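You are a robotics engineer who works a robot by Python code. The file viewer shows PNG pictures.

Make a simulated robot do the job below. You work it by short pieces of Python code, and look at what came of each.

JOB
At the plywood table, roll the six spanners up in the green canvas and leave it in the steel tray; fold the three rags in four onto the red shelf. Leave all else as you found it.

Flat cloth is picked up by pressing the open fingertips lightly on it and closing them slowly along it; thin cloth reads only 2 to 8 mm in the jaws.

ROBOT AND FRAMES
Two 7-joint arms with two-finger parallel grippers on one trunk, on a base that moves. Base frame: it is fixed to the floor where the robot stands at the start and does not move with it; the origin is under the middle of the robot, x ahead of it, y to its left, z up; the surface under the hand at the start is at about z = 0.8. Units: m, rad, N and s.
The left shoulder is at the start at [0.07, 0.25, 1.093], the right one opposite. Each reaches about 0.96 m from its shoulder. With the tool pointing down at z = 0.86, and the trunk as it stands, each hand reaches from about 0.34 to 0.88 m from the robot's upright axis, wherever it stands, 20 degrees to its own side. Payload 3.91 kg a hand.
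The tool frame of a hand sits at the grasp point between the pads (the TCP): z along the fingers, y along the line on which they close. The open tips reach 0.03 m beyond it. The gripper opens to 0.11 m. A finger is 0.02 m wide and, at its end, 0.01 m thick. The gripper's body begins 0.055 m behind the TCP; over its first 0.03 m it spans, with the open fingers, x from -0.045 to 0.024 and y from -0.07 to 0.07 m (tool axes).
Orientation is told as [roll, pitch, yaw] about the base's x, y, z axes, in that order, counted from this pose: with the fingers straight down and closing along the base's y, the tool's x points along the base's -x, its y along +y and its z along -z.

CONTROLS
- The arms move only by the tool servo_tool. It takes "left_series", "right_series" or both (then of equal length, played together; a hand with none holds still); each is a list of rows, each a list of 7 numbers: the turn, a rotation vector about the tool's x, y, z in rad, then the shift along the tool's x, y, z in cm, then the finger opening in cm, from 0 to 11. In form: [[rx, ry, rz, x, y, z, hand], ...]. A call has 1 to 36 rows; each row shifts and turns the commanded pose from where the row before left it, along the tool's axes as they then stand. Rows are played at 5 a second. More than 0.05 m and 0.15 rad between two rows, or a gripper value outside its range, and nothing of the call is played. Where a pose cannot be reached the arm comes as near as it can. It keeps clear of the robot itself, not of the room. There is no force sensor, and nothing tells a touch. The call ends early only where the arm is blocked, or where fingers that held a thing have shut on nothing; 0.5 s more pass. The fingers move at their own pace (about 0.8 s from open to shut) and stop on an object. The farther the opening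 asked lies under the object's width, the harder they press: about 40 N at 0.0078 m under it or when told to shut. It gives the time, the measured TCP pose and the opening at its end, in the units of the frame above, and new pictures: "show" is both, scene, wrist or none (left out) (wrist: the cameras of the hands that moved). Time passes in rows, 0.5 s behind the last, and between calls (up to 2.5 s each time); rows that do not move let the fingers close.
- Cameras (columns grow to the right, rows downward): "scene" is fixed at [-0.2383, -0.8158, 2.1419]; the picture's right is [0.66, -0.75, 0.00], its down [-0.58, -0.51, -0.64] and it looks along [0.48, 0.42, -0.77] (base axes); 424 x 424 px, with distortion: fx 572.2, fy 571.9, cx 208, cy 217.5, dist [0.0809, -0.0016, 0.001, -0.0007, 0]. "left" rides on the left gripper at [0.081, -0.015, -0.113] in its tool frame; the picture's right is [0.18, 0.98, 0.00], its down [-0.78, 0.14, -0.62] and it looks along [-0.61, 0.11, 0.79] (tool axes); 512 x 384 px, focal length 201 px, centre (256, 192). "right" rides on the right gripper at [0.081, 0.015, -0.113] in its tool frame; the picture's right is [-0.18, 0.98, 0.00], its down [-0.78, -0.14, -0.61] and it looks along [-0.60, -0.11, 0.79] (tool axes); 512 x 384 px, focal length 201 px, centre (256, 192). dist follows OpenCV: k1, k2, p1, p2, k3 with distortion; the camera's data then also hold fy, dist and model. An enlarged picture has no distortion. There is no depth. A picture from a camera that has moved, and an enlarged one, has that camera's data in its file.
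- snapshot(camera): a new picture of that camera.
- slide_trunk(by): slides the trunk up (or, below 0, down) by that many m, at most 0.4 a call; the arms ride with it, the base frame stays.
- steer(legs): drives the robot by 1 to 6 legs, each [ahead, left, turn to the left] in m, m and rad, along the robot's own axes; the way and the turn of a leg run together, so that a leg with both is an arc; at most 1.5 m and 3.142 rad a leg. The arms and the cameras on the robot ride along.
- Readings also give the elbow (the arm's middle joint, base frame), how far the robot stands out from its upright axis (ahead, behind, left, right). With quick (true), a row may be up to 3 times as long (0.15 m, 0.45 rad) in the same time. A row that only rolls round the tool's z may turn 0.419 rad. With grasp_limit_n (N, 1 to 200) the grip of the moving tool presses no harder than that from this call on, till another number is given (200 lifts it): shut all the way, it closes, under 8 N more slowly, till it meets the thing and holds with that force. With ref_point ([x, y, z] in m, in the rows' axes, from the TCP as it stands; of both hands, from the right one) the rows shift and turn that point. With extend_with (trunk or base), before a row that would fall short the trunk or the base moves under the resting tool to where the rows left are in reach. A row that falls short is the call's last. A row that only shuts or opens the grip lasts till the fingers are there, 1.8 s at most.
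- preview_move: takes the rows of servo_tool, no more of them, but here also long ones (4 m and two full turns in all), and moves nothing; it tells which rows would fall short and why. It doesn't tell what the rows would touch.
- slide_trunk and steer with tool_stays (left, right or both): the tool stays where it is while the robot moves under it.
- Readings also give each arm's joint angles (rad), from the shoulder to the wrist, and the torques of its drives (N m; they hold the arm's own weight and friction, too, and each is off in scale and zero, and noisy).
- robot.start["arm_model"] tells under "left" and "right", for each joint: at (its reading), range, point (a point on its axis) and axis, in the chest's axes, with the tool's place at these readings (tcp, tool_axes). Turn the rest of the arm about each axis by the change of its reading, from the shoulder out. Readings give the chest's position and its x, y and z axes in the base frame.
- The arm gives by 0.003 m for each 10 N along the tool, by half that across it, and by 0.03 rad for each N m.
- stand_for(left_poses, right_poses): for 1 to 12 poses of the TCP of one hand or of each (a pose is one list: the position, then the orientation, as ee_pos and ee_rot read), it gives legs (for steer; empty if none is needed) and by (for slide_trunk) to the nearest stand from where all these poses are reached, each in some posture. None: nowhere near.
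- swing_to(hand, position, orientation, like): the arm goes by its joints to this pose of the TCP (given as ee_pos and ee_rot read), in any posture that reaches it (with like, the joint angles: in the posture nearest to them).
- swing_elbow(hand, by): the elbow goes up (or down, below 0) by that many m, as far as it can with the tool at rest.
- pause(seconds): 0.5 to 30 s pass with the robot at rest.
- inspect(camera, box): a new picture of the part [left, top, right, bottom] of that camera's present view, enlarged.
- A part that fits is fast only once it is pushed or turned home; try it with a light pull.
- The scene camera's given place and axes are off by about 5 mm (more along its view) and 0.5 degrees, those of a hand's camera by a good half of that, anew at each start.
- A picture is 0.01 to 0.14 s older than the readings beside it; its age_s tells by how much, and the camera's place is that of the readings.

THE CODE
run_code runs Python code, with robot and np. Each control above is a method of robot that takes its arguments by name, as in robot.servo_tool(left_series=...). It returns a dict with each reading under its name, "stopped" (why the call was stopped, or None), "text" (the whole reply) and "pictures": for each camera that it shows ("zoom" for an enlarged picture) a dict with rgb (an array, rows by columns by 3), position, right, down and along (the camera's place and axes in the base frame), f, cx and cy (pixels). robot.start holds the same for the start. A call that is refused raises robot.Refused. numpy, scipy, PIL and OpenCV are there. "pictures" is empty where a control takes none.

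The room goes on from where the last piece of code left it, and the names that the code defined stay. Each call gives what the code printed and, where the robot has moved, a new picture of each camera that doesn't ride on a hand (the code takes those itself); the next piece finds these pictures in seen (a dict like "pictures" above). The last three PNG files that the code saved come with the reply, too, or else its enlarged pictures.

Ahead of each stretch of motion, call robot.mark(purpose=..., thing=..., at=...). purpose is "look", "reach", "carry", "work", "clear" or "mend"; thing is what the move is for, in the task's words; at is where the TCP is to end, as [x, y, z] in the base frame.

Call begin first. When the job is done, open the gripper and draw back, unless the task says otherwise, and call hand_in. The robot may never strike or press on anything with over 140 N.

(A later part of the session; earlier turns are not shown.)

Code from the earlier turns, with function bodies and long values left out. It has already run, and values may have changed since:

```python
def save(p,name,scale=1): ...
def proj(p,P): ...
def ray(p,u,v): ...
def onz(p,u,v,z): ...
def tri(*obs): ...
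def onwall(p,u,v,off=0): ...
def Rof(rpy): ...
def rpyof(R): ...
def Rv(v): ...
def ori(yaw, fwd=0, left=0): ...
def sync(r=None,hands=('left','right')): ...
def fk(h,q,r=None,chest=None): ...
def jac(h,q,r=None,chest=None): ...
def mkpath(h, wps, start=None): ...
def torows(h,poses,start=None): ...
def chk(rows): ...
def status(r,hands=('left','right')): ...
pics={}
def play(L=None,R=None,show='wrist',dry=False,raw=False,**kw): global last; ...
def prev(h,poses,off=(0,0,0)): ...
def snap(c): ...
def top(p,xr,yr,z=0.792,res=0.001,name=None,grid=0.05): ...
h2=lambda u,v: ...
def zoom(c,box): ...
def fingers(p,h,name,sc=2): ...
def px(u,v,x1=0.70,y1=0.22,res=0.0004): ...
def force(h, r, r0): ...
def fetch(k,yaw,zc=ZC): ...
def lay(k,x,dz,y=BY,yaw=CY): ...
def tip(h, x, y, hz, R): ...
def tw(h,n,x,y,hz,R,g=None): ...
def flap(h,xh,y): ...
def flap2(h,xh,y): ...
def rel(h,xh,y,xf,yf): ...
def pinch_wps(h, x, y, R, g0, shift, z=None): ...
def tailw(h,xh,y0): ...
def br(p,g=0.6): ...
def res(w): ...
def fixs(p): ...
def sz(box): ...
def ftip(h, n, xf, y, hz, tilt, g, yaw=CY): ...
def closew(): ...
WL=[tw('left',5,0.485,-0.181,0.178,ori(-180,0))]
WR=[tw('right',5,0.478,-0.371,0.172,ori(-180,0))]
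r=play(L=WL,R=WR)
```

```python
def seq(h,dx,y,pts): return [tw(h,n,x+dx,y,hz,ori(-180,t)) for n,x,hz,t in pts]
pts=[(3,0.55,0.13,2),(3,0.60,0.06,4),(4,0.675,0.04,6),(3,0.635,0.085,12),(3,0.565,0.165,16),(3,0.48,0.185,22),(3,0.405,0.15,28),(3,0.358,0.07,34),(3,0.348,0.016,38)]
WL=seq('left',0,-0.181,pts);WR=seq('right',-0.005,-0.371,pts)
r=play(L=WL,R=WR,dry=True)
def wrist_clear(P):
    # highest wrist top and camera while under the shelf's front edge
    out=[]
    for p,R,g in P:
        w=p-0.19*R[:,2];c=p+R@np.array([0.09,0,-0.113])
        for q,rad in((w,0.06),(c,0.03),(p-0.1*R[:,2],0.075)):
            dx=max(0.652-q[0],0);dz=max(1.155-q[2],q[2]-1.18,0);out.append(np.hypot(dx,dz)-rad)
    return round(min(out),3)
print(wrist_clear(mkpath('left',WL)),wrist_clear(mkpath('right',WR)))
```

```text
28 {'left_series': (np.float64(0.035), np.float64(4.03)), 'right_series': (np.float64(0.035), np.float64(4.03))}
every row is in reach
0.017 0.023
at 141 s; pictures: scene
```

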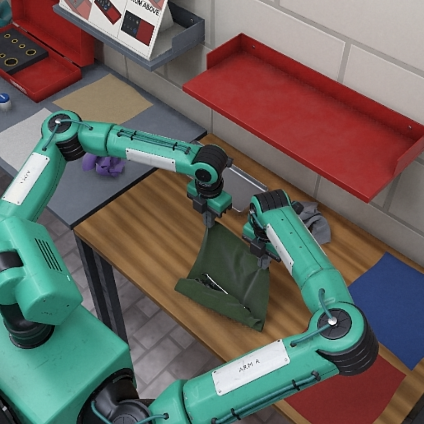

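```python
pts=[(3,0.545,0.128,6),(3,0.60,0.055,8),(4,0.675,0.035,10),(3,0.63,0.075,16),(3,0.56,0.155,20),(3,0.50,0.178,23)]
WL=seq('left',0,-0.181,pts);WR=seq('right',-0.005,-0.371,pts)
print(wrist_clear(mkpath('left',WL)),wrist_clear(mkpath('right',WR)))
r=play(L=WL,R=WR,dry=True)
assert 'every row' in r['text']
robot.mark(purpose='work',thing='wind the green canvas over the spanners',at=list(WL[-1][1]))
r=play(L=WL,R=WR)
save(br(pics['left']),'a.png',2);save(br(sz([160,190,310,340]),0.75),'b.png',2.4)
top(br(sz([180,210,300,330]),0.7),(0.38,0.62),(-0.44,-0.12),z=0.818,res=0.0003,name='c.png',grid=0.02);
```

```text
0.032 0.037
19 {'left_series': (np.float64(0.035), np.float64(4.07)), 'right_series': (np.float64(0.035), np.float64(4.07))}
every row is in reach
left pos [0.4882, -0.1803, 1.008] err mm [-0.1  0.7 -0.8] rot err [ 0.002  0.003 -0.001] gap 0.0019 elbow [0.3169, 0.1783, 1.2069] q [1.885, 0.428, -1.705, 1.826, 1.449, -1.428, -1.73]
right pos [0.4827, -0.3714, 1.0053] err mm [-0.6 -0.4 -0. ] rot err [-0.     0.005  0.004] gap 0.0021 elbow [0.238, -0.6869, 1.284] q [2.203, 0.616, -2.108, 1.962, -1.543, 1.129, 1.285]
at 147 s; pictures: scene, a.png, b.png, c.png
```

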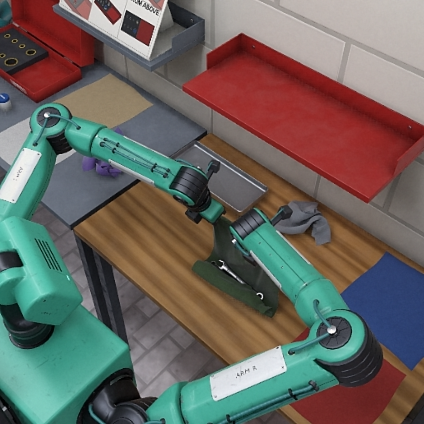

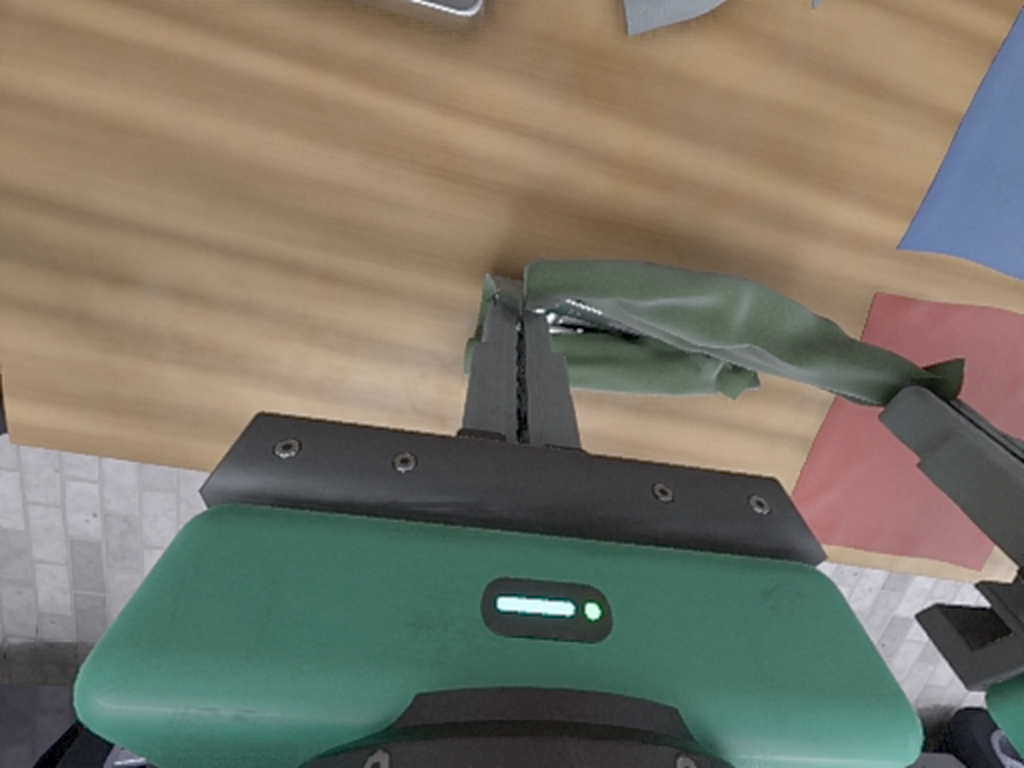

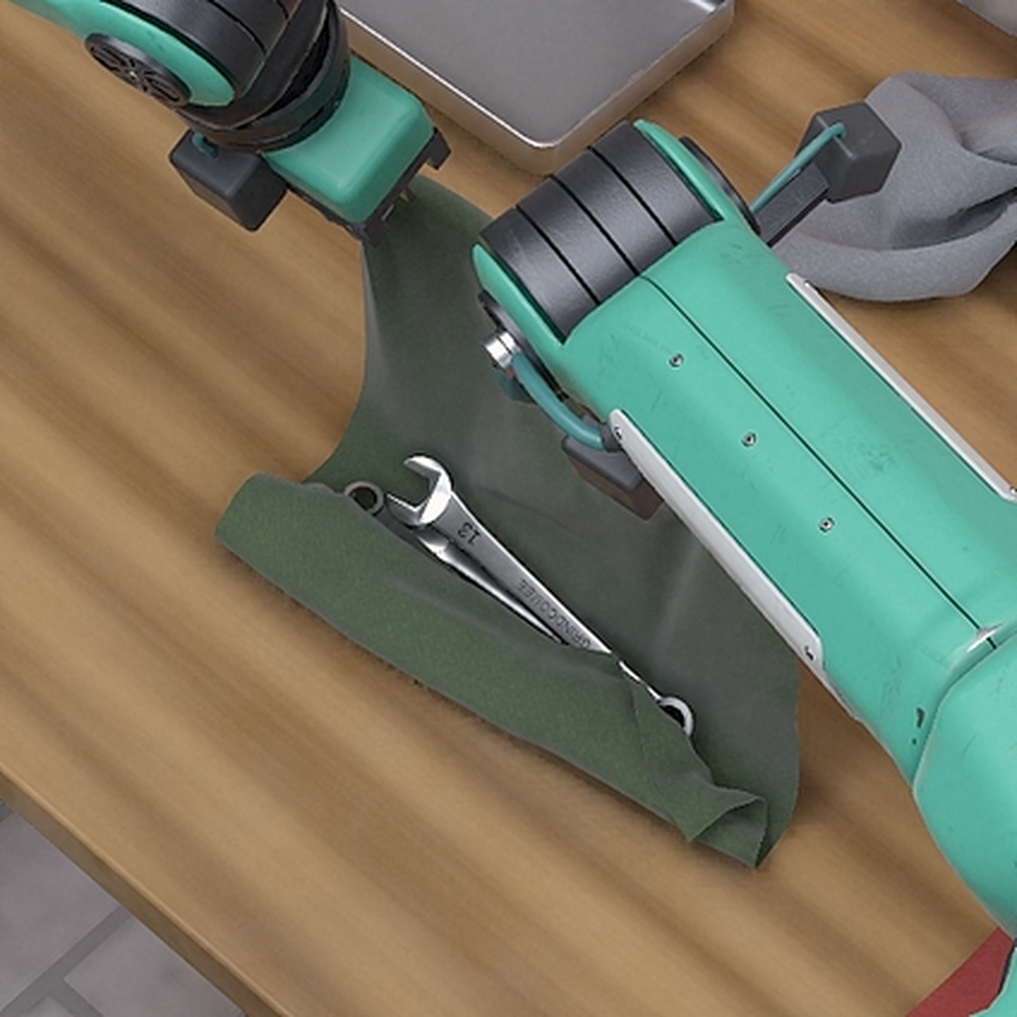

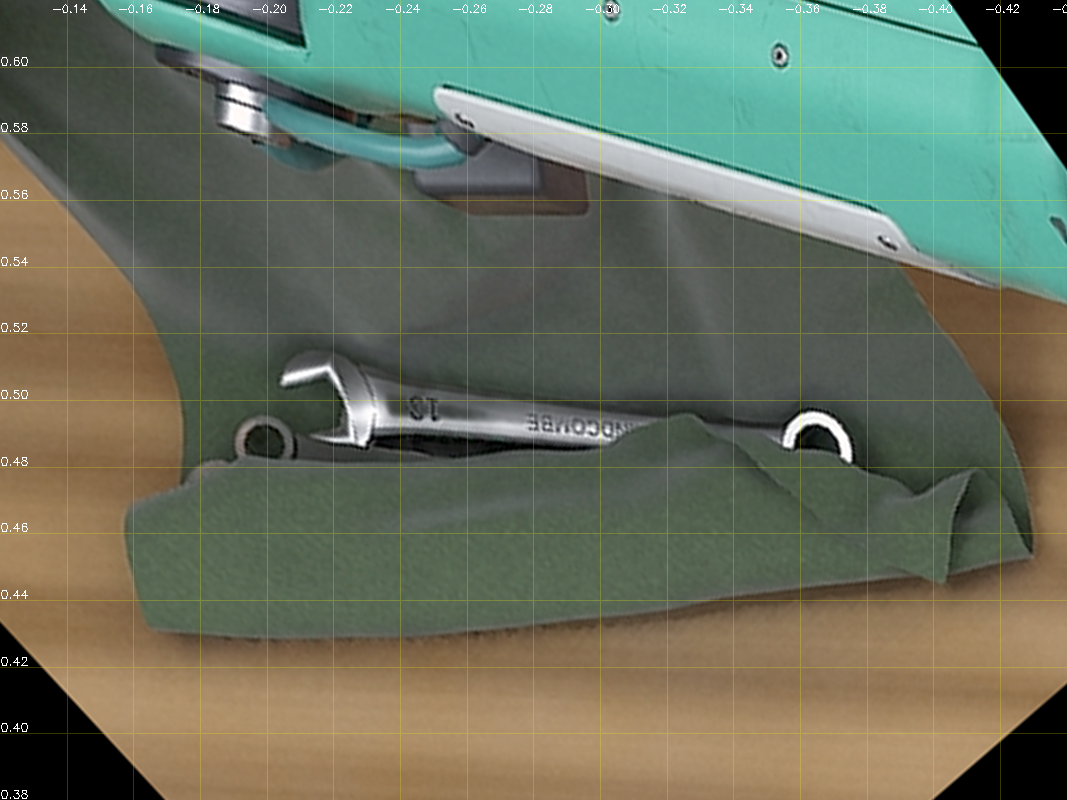

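```python
pts=[(3,0.435,0.18,27),(3,0.378,0.145,31),(3,0.342,0.075,35),(3,0.334,0.013,38)]
WL=seq('left',0,-0.179,pts);WR=seq('right',-0.003,-0.369,pts)
r=play(L=WL,R=WR,dry=True)
assert 'every row' in r['text']
r=play(L=WL,R=WR)
save(br(pics['left']),'a.png',2);save(br(pics['right']),'b.png',2)
save(br(sz([150,220,300,370]),0.75),'c.png',2.4)
```

```text
12 {'left_series': (np.float64(0.023), np.float64(2.92)), 'right_series': (np.float64(0.023), np.float64(2.92))}
right hand would fall short: row 9, 10 (row 9: joint 4 at its end (1 is at the shoulder); short by 0.018 m and 0.017 rad; the last pose is in reach with the trunk moved by 0.05 m; with extend_with the robot looks for a place from which the rows are in reach)
Traceback (most recent call last):
  File "code52", line 5, in <module>
    assert 'every row' in r['text']
           ^^^^^^^^^^^^^^^^^^^^^^^^
AssertionError
at 147 s; pictures: scene
```

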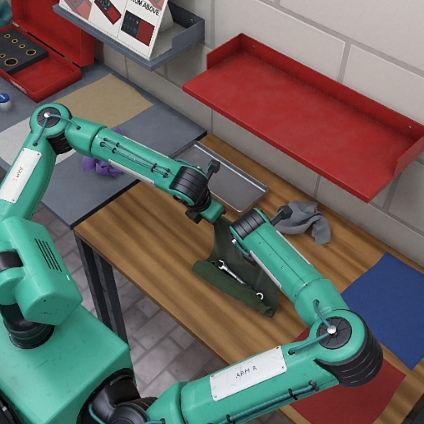

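```python
pts=[(3,0.435,0.18,24),(3,0.378,0.145,24),(3,0.342,0.075,25),(3,0.334,0.012,28)]
WL=seq('left',0,-0.179,pts);WR=seq('right',-0.003,-0.369,pts)
r=play(L=WL,R=WR,dry=True)
assert 'every row' in r['text']
r=play(L=WL,R=WR)
save(br(pics['left']),'a.png',2);save(br(pics['right']),'b.png',2)
save(br(sz([150,220,300,370]),0.75),'c.png',2.4)
```

```text
12 {'left_series': (np.float64(0.017), np.float64(2.86)), 'right_series': (np.float64(0.017), np.float64(2.86))}
every row is in reach
left pos [0.3201, -0.1785, 0.8412] err mm [ 0.2  0.5 -0.5] rot err [ 0.002 -0.     0.005] gap 0.0019 elbow [0.3411, 0.153, 1.13] q [1.686, 0.36, -1.95, 2.311, 0.965, -1.464, -1.082]
right pos [0.3167, -0.3694, 0.8379] err mm [-0.2 -0.4 -0.3] rot err [-0.002 -0.002  0.001] gap 0.0021 elbow [0.2841, -0.688, 1.185] q [1.881, 0.618, -2.227, 2.466, -2.29, 1.255, 2.018]
at 150 s; pictures: scene, a.png, b.png, c.png
```

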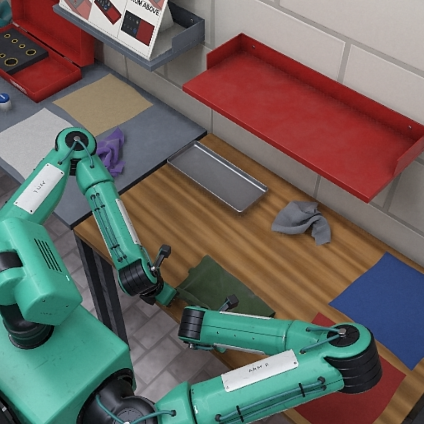

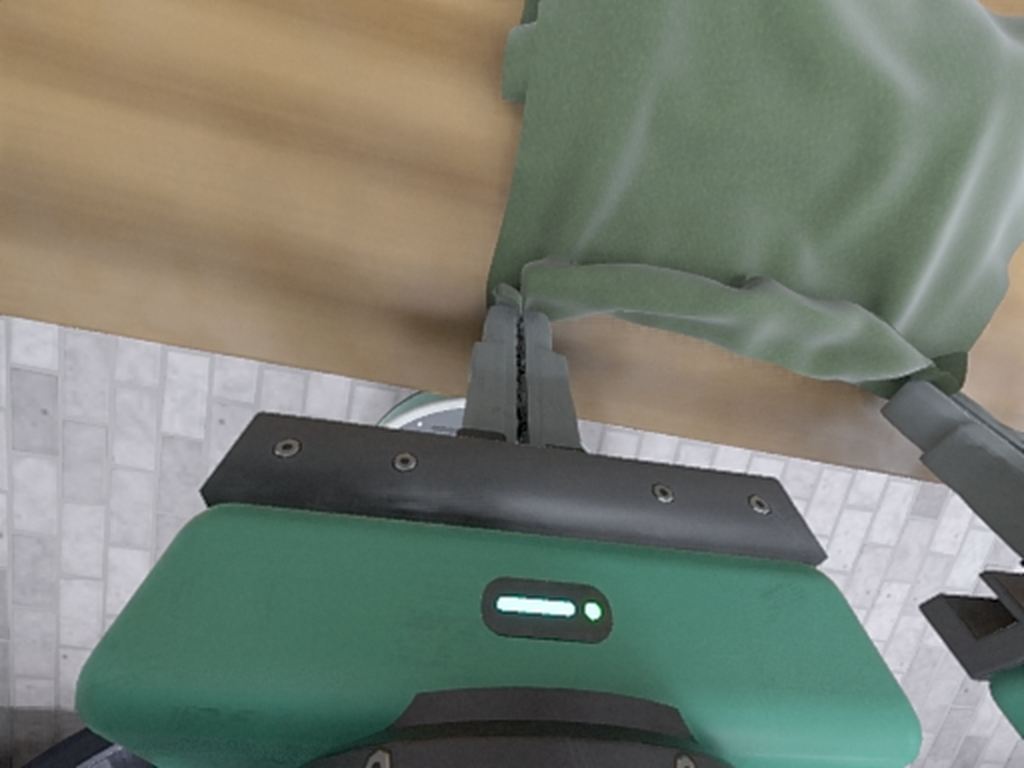

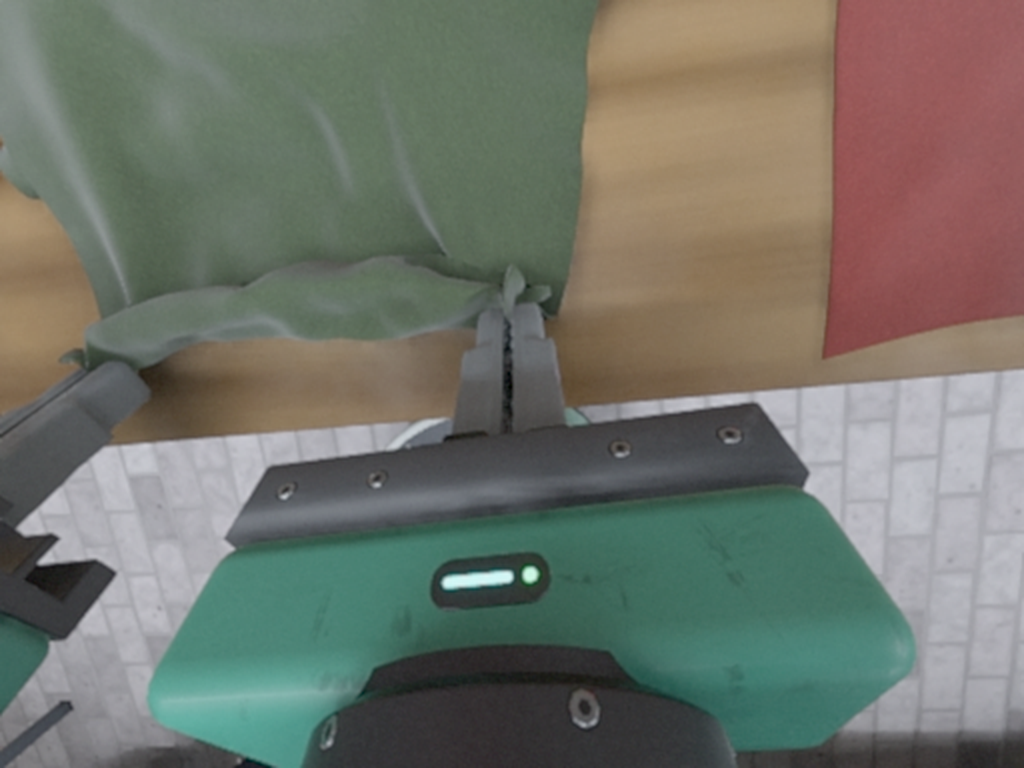

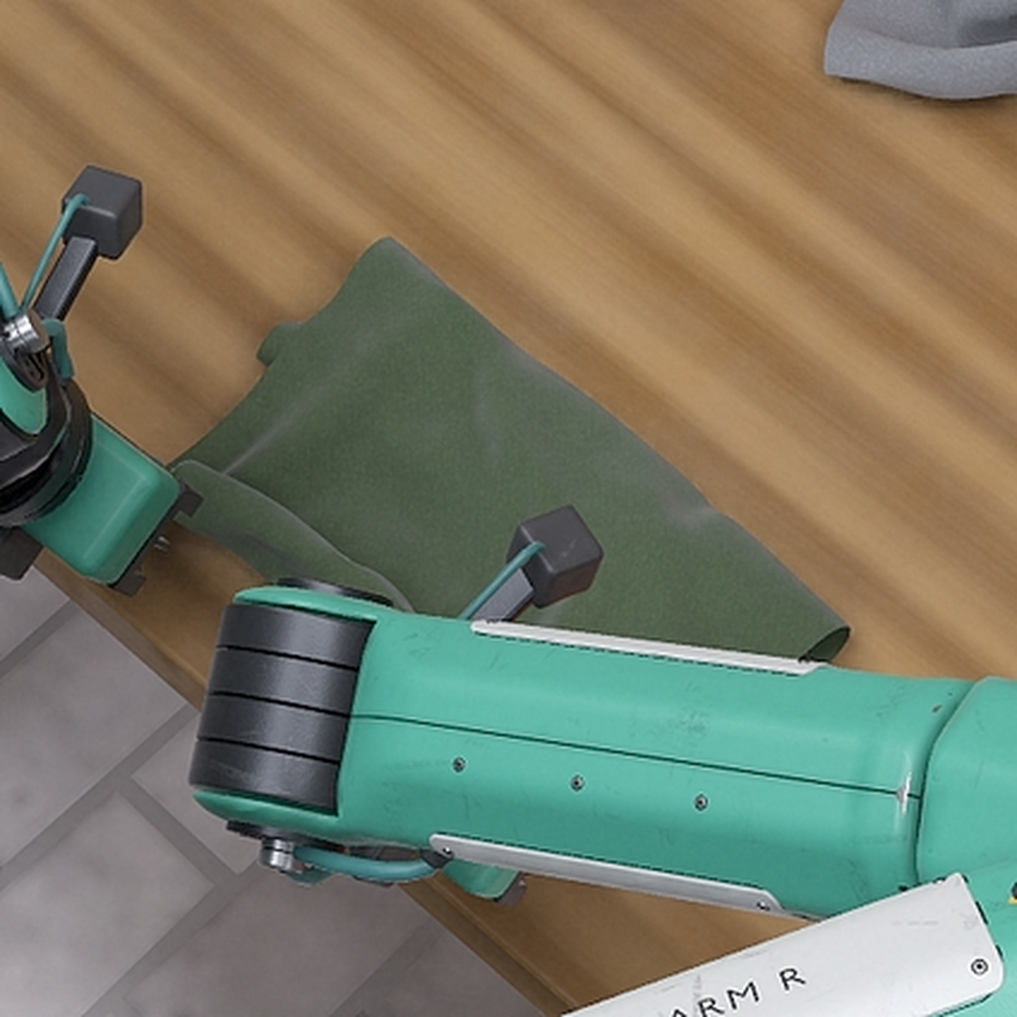

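```python
robot.mark(purpose='work',thing='smooth the end of the green canvas flat',at=[0.385,-0.2,0.85])
def w1(h,x,y,y2): return [tw(h,2,x,y,0.012,ori(-180,28),0.022),tw(h,2,x-0.004,y,0.04,ori(-180,20),0.035),tw(h,4,0.392,y2,0.035,ori(-180,0),0.05)]
WL=w1('left',0.334,-0.179,-0.203);WR=w1('right',0.331,-0.369,-0.367)
r=play(L=WL,R=WR,dry=True)
assert 'every row' in r['text']
r=play(L=WL,R=WR)
save(br(pics['left']),'a.png',2);save(br(pics['right']),'b.png',2)
top(br(pics['left']),(0.28,0.52),(-0.44,-0.12),z=0.807,res=0.0003,name='c.png',grid=0.02);
```

```text
8 {'left_series': (np.float64(0.087), np.float64(2.98)), 'right_series': (np.float64(0.087), np.float64(2.95))}
every row is in reach
left pos [0.3927, -0.2027, 0.8667] err mm [ 0.7  0.3 -1.5] rot err [ 0.003 -0.003  0.002] gap 0.0498 elbow [0.34, 0.158, 1.1301] q [1.676, 0.374, -1.782, 1.88, 1.604, -1.377, -1.644]
right pos [0.392, -0.3677, 0.8642] err mm [ 0.  -0.7 -0.5] rot err [0.002 0.    0.   ] gap 0.0502 elbow [0.2771, -0.6899, 1.2021] q [1.93, 0.625, -2.11, 2.033, -1.445, 1.157, 1.302]
at 154 s; pictures: scene, a.png, b.png, c.png
```

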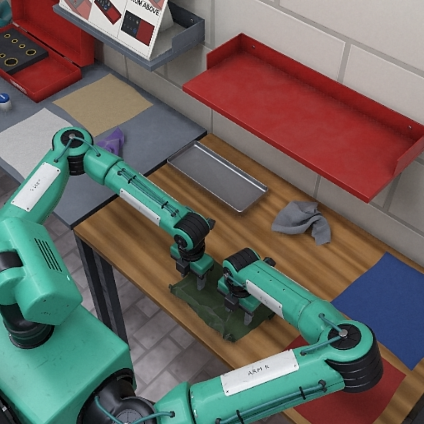

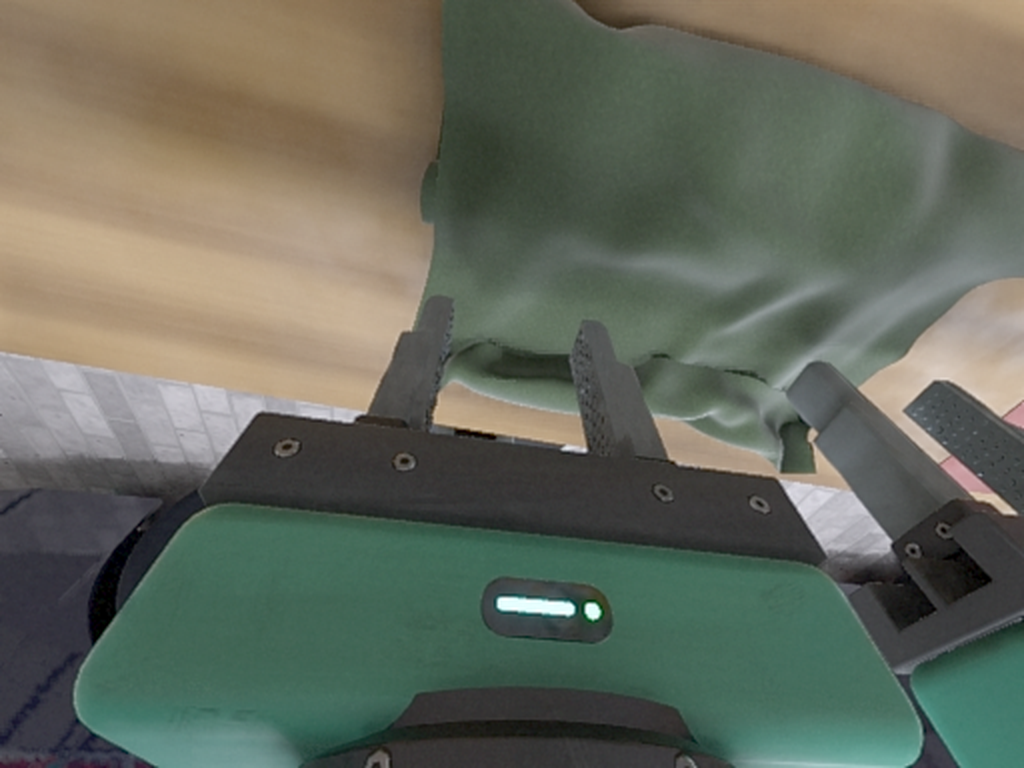

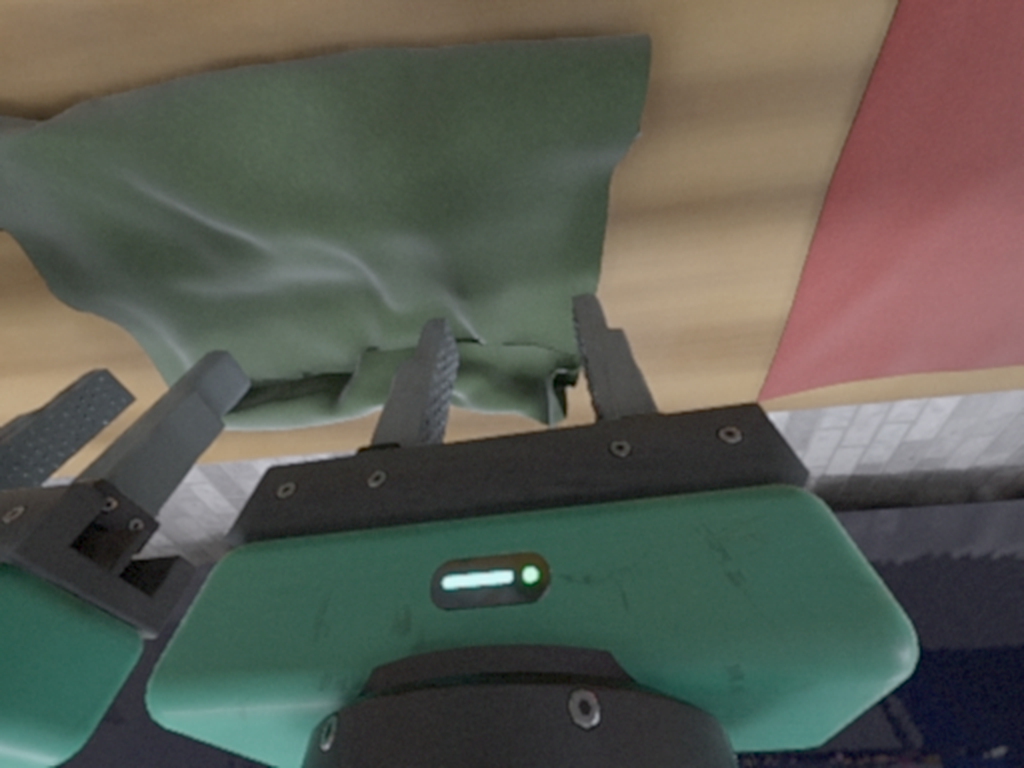

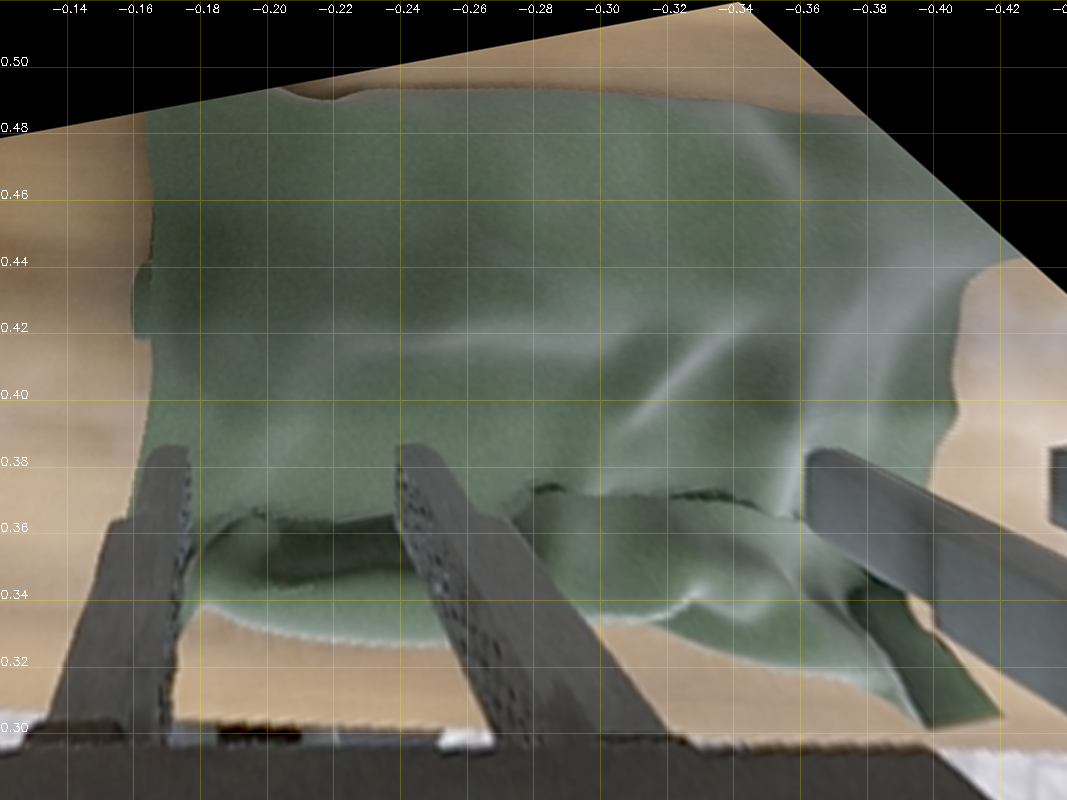

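```python
RB=ori(-180,0)
def w2(h,y): return [tw(h,3,0.386,y,0.0032,RB,0.046),tw(h,8,0.285,y,0.0026,RB),tw(h,2,0.275,y,0.025,RB)]
WL=w2('left',-0.203);WR=w2('right',-0.364)
r=play(L=WL,R=WR,dry=True)
assert 'every row' in r['text']
r=play(L=WL,R=WR)
save(br(pics['left']),'a.png',2);save(br(pics['right']),'b.png',2)
```

```text
13 {'left_series': (np.float64(0.0), np.float64(1.65)), 'right_series': (np.float64(0.0), np.float64(1.65))}
every row is in reach
left pos [0.2749, -0.2028, 0.8574] err mm [-0.1  0.2 -0.8] rot err [0.002 0.007 0.004] gap 0.0468 elbow [0.3421, 0.1531, 1.1251] q [1.665, 0.361, -1.791, 2.185, 1.538, -1.368, -1.321]
right pos [0.2745, -0.3649, 0.8544] err mm [-0.5 -0.9 -0.3] rot err [0.002 0.    0.   ] gap 0.0462 elbow [0.2693, -0.697, 1.2099] q [1.967, 0.646, -2.159, 2.363, -1.585, 1.11, 1.628]
at 158 s; pictures: scene, a.png, b.png
```

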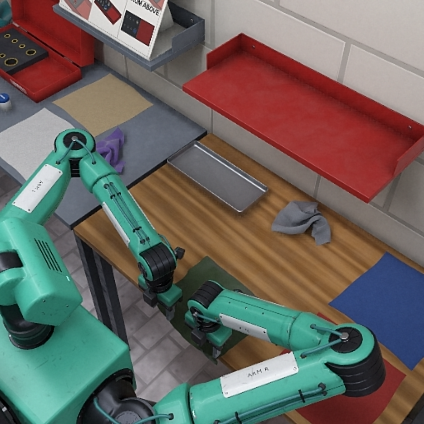

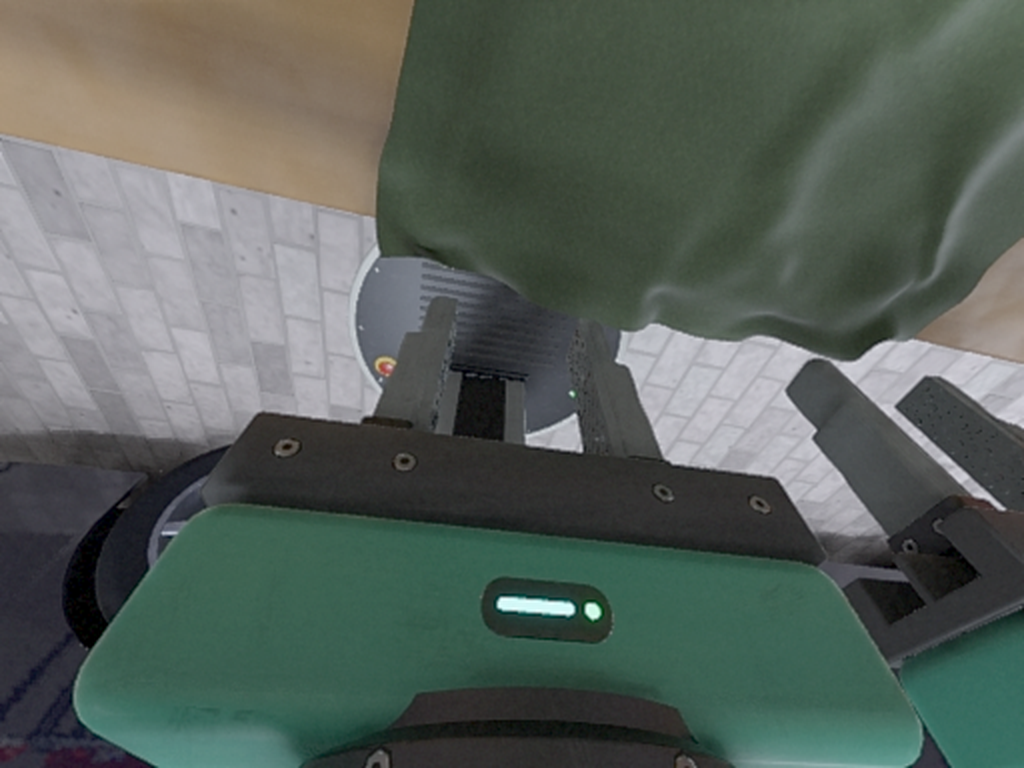

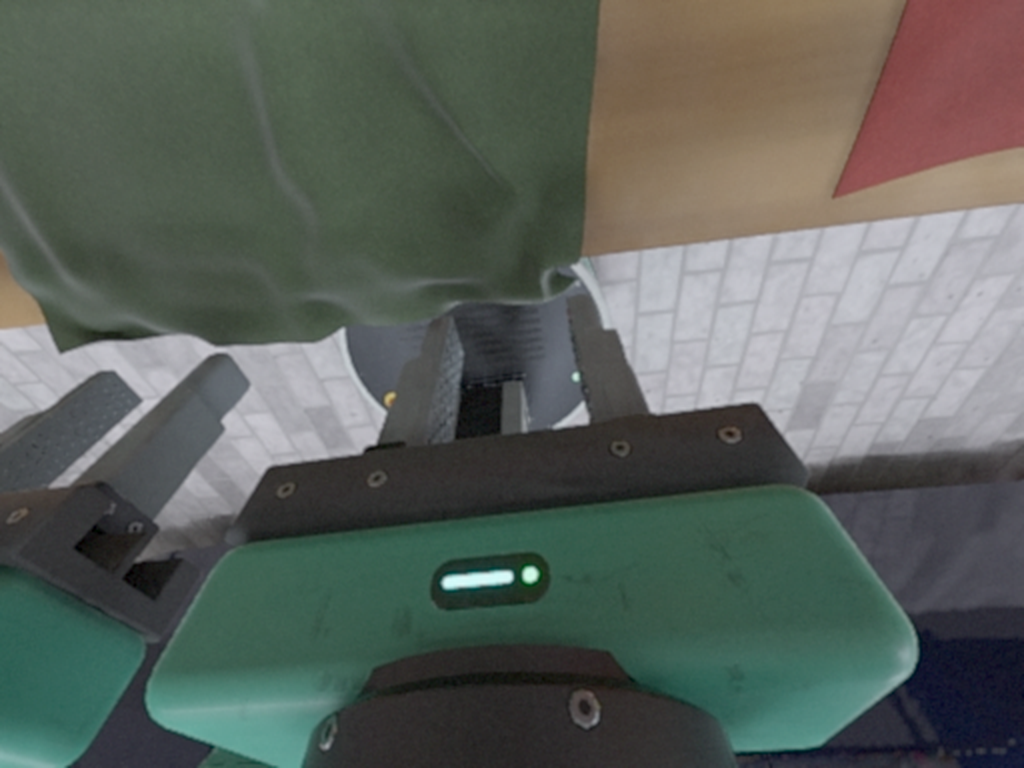

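```python
RC=ori(-90)
WL=[tw('left',3,0.30,-0.19,0.06,ori(-162),0.06),tw('left',10,0.455,-0.14,0.06,RC,0.10)]
WR=[tw('right',3,0.30,-0.375,0.06,ori(-162),0.055),tw('right',10,0.46,-0.41,0.06,RC,0.075)]
r=play(L=WL,R=WR,dry=True)
assert 'every row' in r['text']
robot.mark(purpose='reach',thing='ends of the roll of green canvas',at=[0.46,-0.178,0.835])
r=play(L=WL,R=WR)
save(br(zoom('left',[170,100,370,250]),0.55),'a.png',2)
top(br(pics['left']),(0.36,0.56),(-0.30,-0.10),z=0.812,res=0.00025,name='b.png',grid=0.02);
top(br(pics['right']),(0.36,0.56),(-0.48,-0.28),z=0.812,res=0.00025,name='c.png',grid=0.02);
```

```text
13 {'left_series': (np.float64(0.126), np.float64(2.11)), 'right_series': (np.float64(0.126), np.float64(2.16))}
every row is in reach
left pos [0.4548, -0.1402, 0.8931] err mm [-0.2 -0.2 -0.1] rot err [ 0.002  0.005 -0.003] gap 0.0998 elbow [0.3198, 0.2019, 1.142] q [1.717, 0.492, -1.778, 1.772, 1.672, -1.412, -0.316]
right pos [0.4592, -0.4107, 0.8895] err mm [-0.8 -0.7 -0.2] rot err [-0.004  0.    -0.   ] gap 0.0752 elbow [0.267, -0.7091, 1.192] q [1.911, 0.684, -2.049, 1.845, -1.384, 1.26, -0.504]
at 161 s; pictures: scene, a.png, b.png, c.png
```

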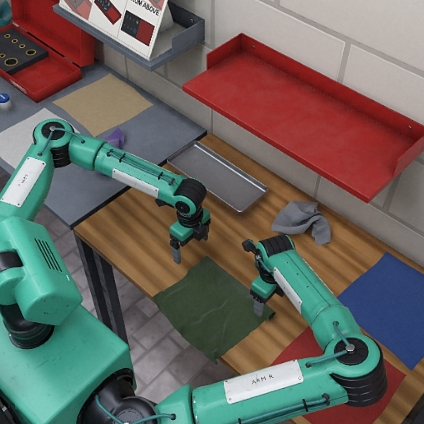

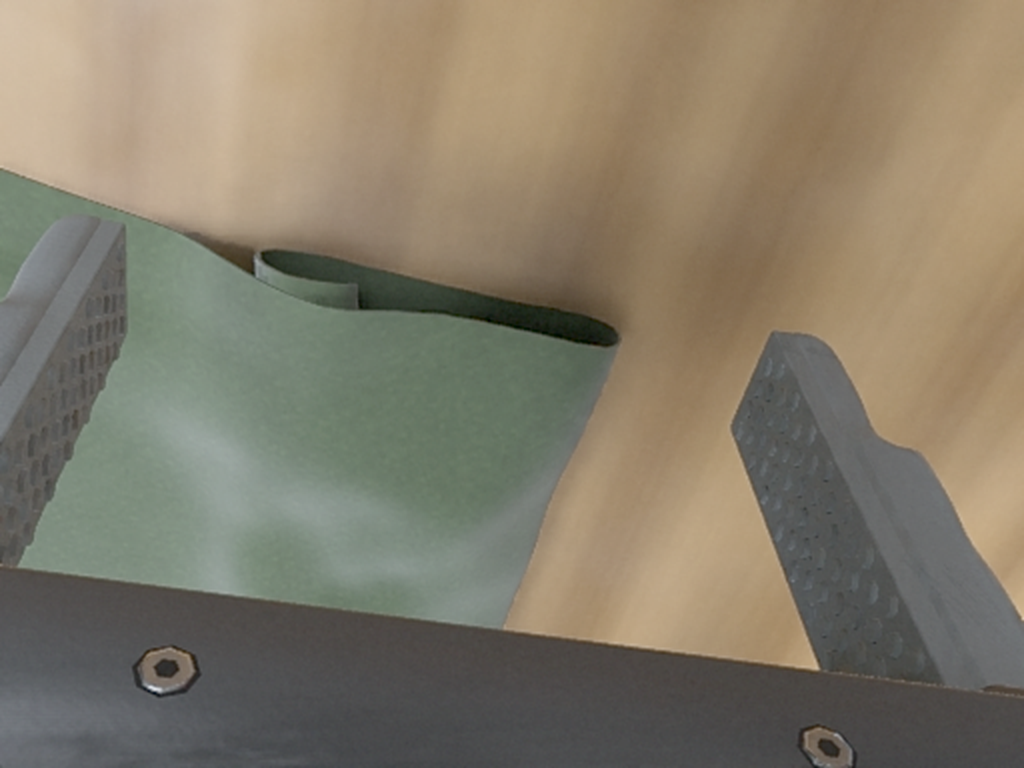

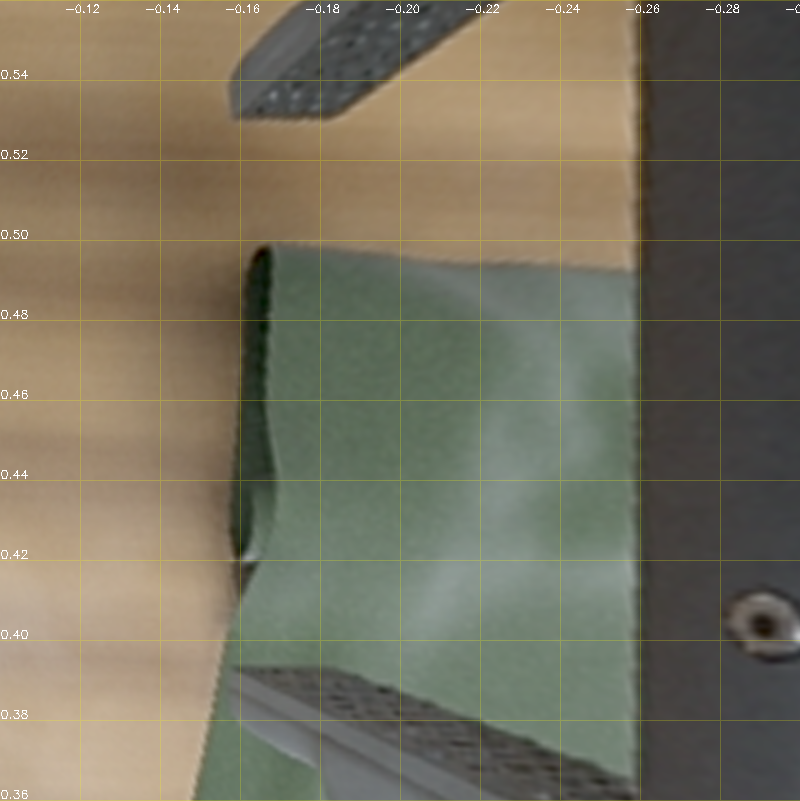

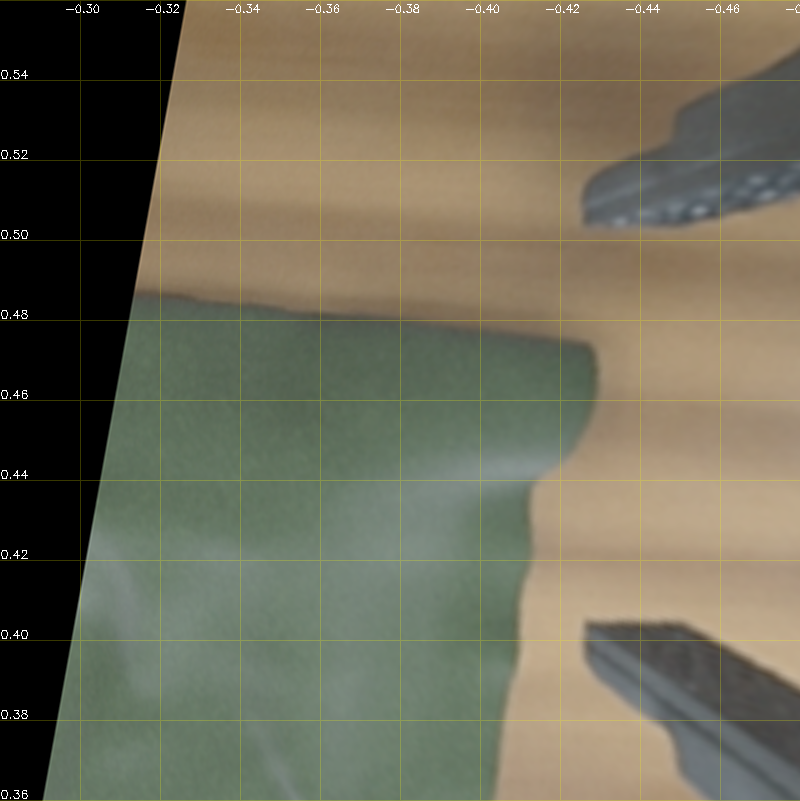

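```python
RC=ori(-92)
WL=[tw('left',3,0.459,-0.175,0.032,RC,0.092),tw('left',3,0.459,-0.178,0.0012,RC,0.092),tw('left',7,0.469,-0.178,0.0012,RC,0.014),tw('left',2,0.469,-0.178,0.0012,RC,0.0),(1,None,None,None)]
WR=[tw('right',3,0.458,-0.398,0.032,RC,0.058),tw('right',3,0.458,-0.397,0.0015,RC,0.058),tw('right',7,0.459,-0.397,0.0015,RC,0.014),tw('right',2,0.459,-0.397,0.0015,RC,0.0),(1,None,None,None)]
r=play(L=WL,R=WR)
save(br(pics['left']),'a.png',2);save(br(pics['right']),'b.png',2)
save(br(sz([150,230,300,380]),0.75),'c.png',2.4)
```

```text
left pos [0.4688, -0.1781, 0.834] err mm [-0.2 -0.1 -0.4] rot err [ 0.     0.007 -0.005] gap 0.0225 elbow [0.34, 0.1599, 1.113] q [1.635, 0.379, -1.829, 1.66, 1.614, -1.333, -0.342]
right pos [0.4592, -0.3977, 0.832] err mm [ 0.2 -0.7  0.8] rot err [-0.003  0.     0.002] gap 0.008 elbow [0.285, -0.6951, 1.164] q [1.813, 0.641, -2.077, 1.822, -1.466, 1.182, -0.428]
at 170 s; pictures: scene, a.png, b.png, c.png
```

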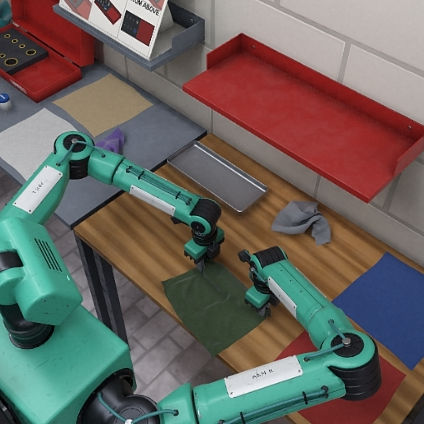

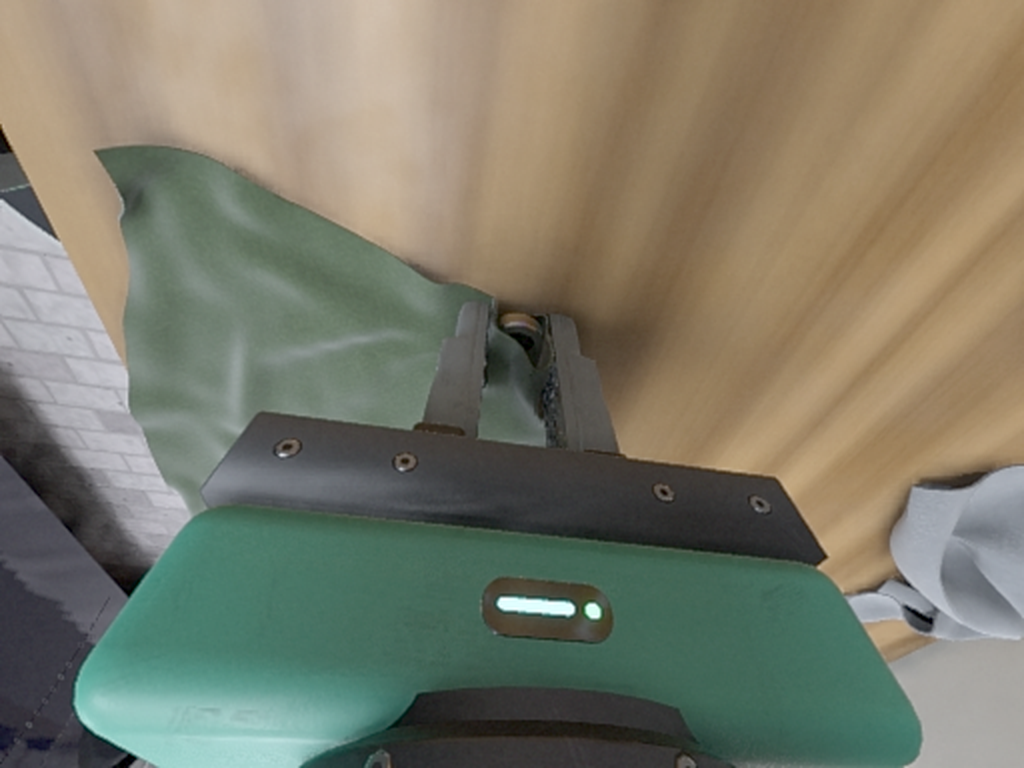

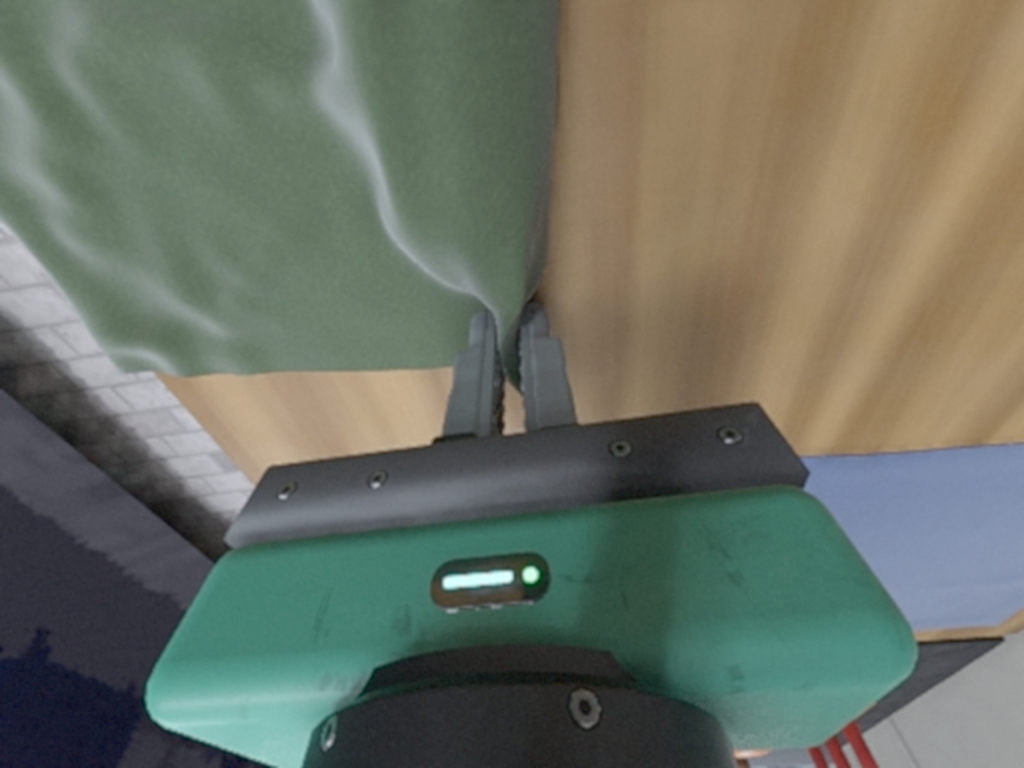

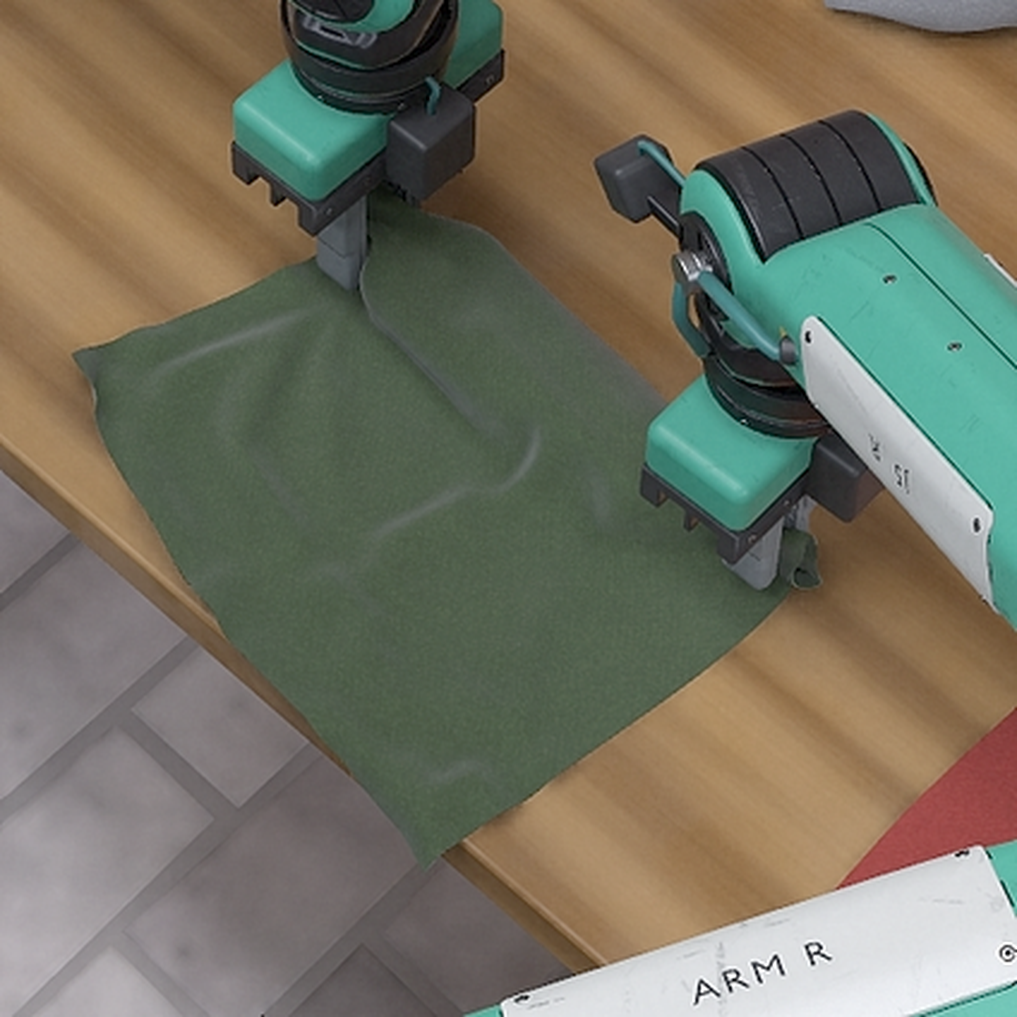

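```python
save(br(zoom('left',[215,135,305,203]),0.5),'a.png',2)
save(br(zoom('right',[205,125,305,200]),0.5),'b.png',2)
save(br(sz([245,295,285,335]),0.6),'c.png',2)
```

```text
at 170 s; pictures: a.png, b.png, c.png
```

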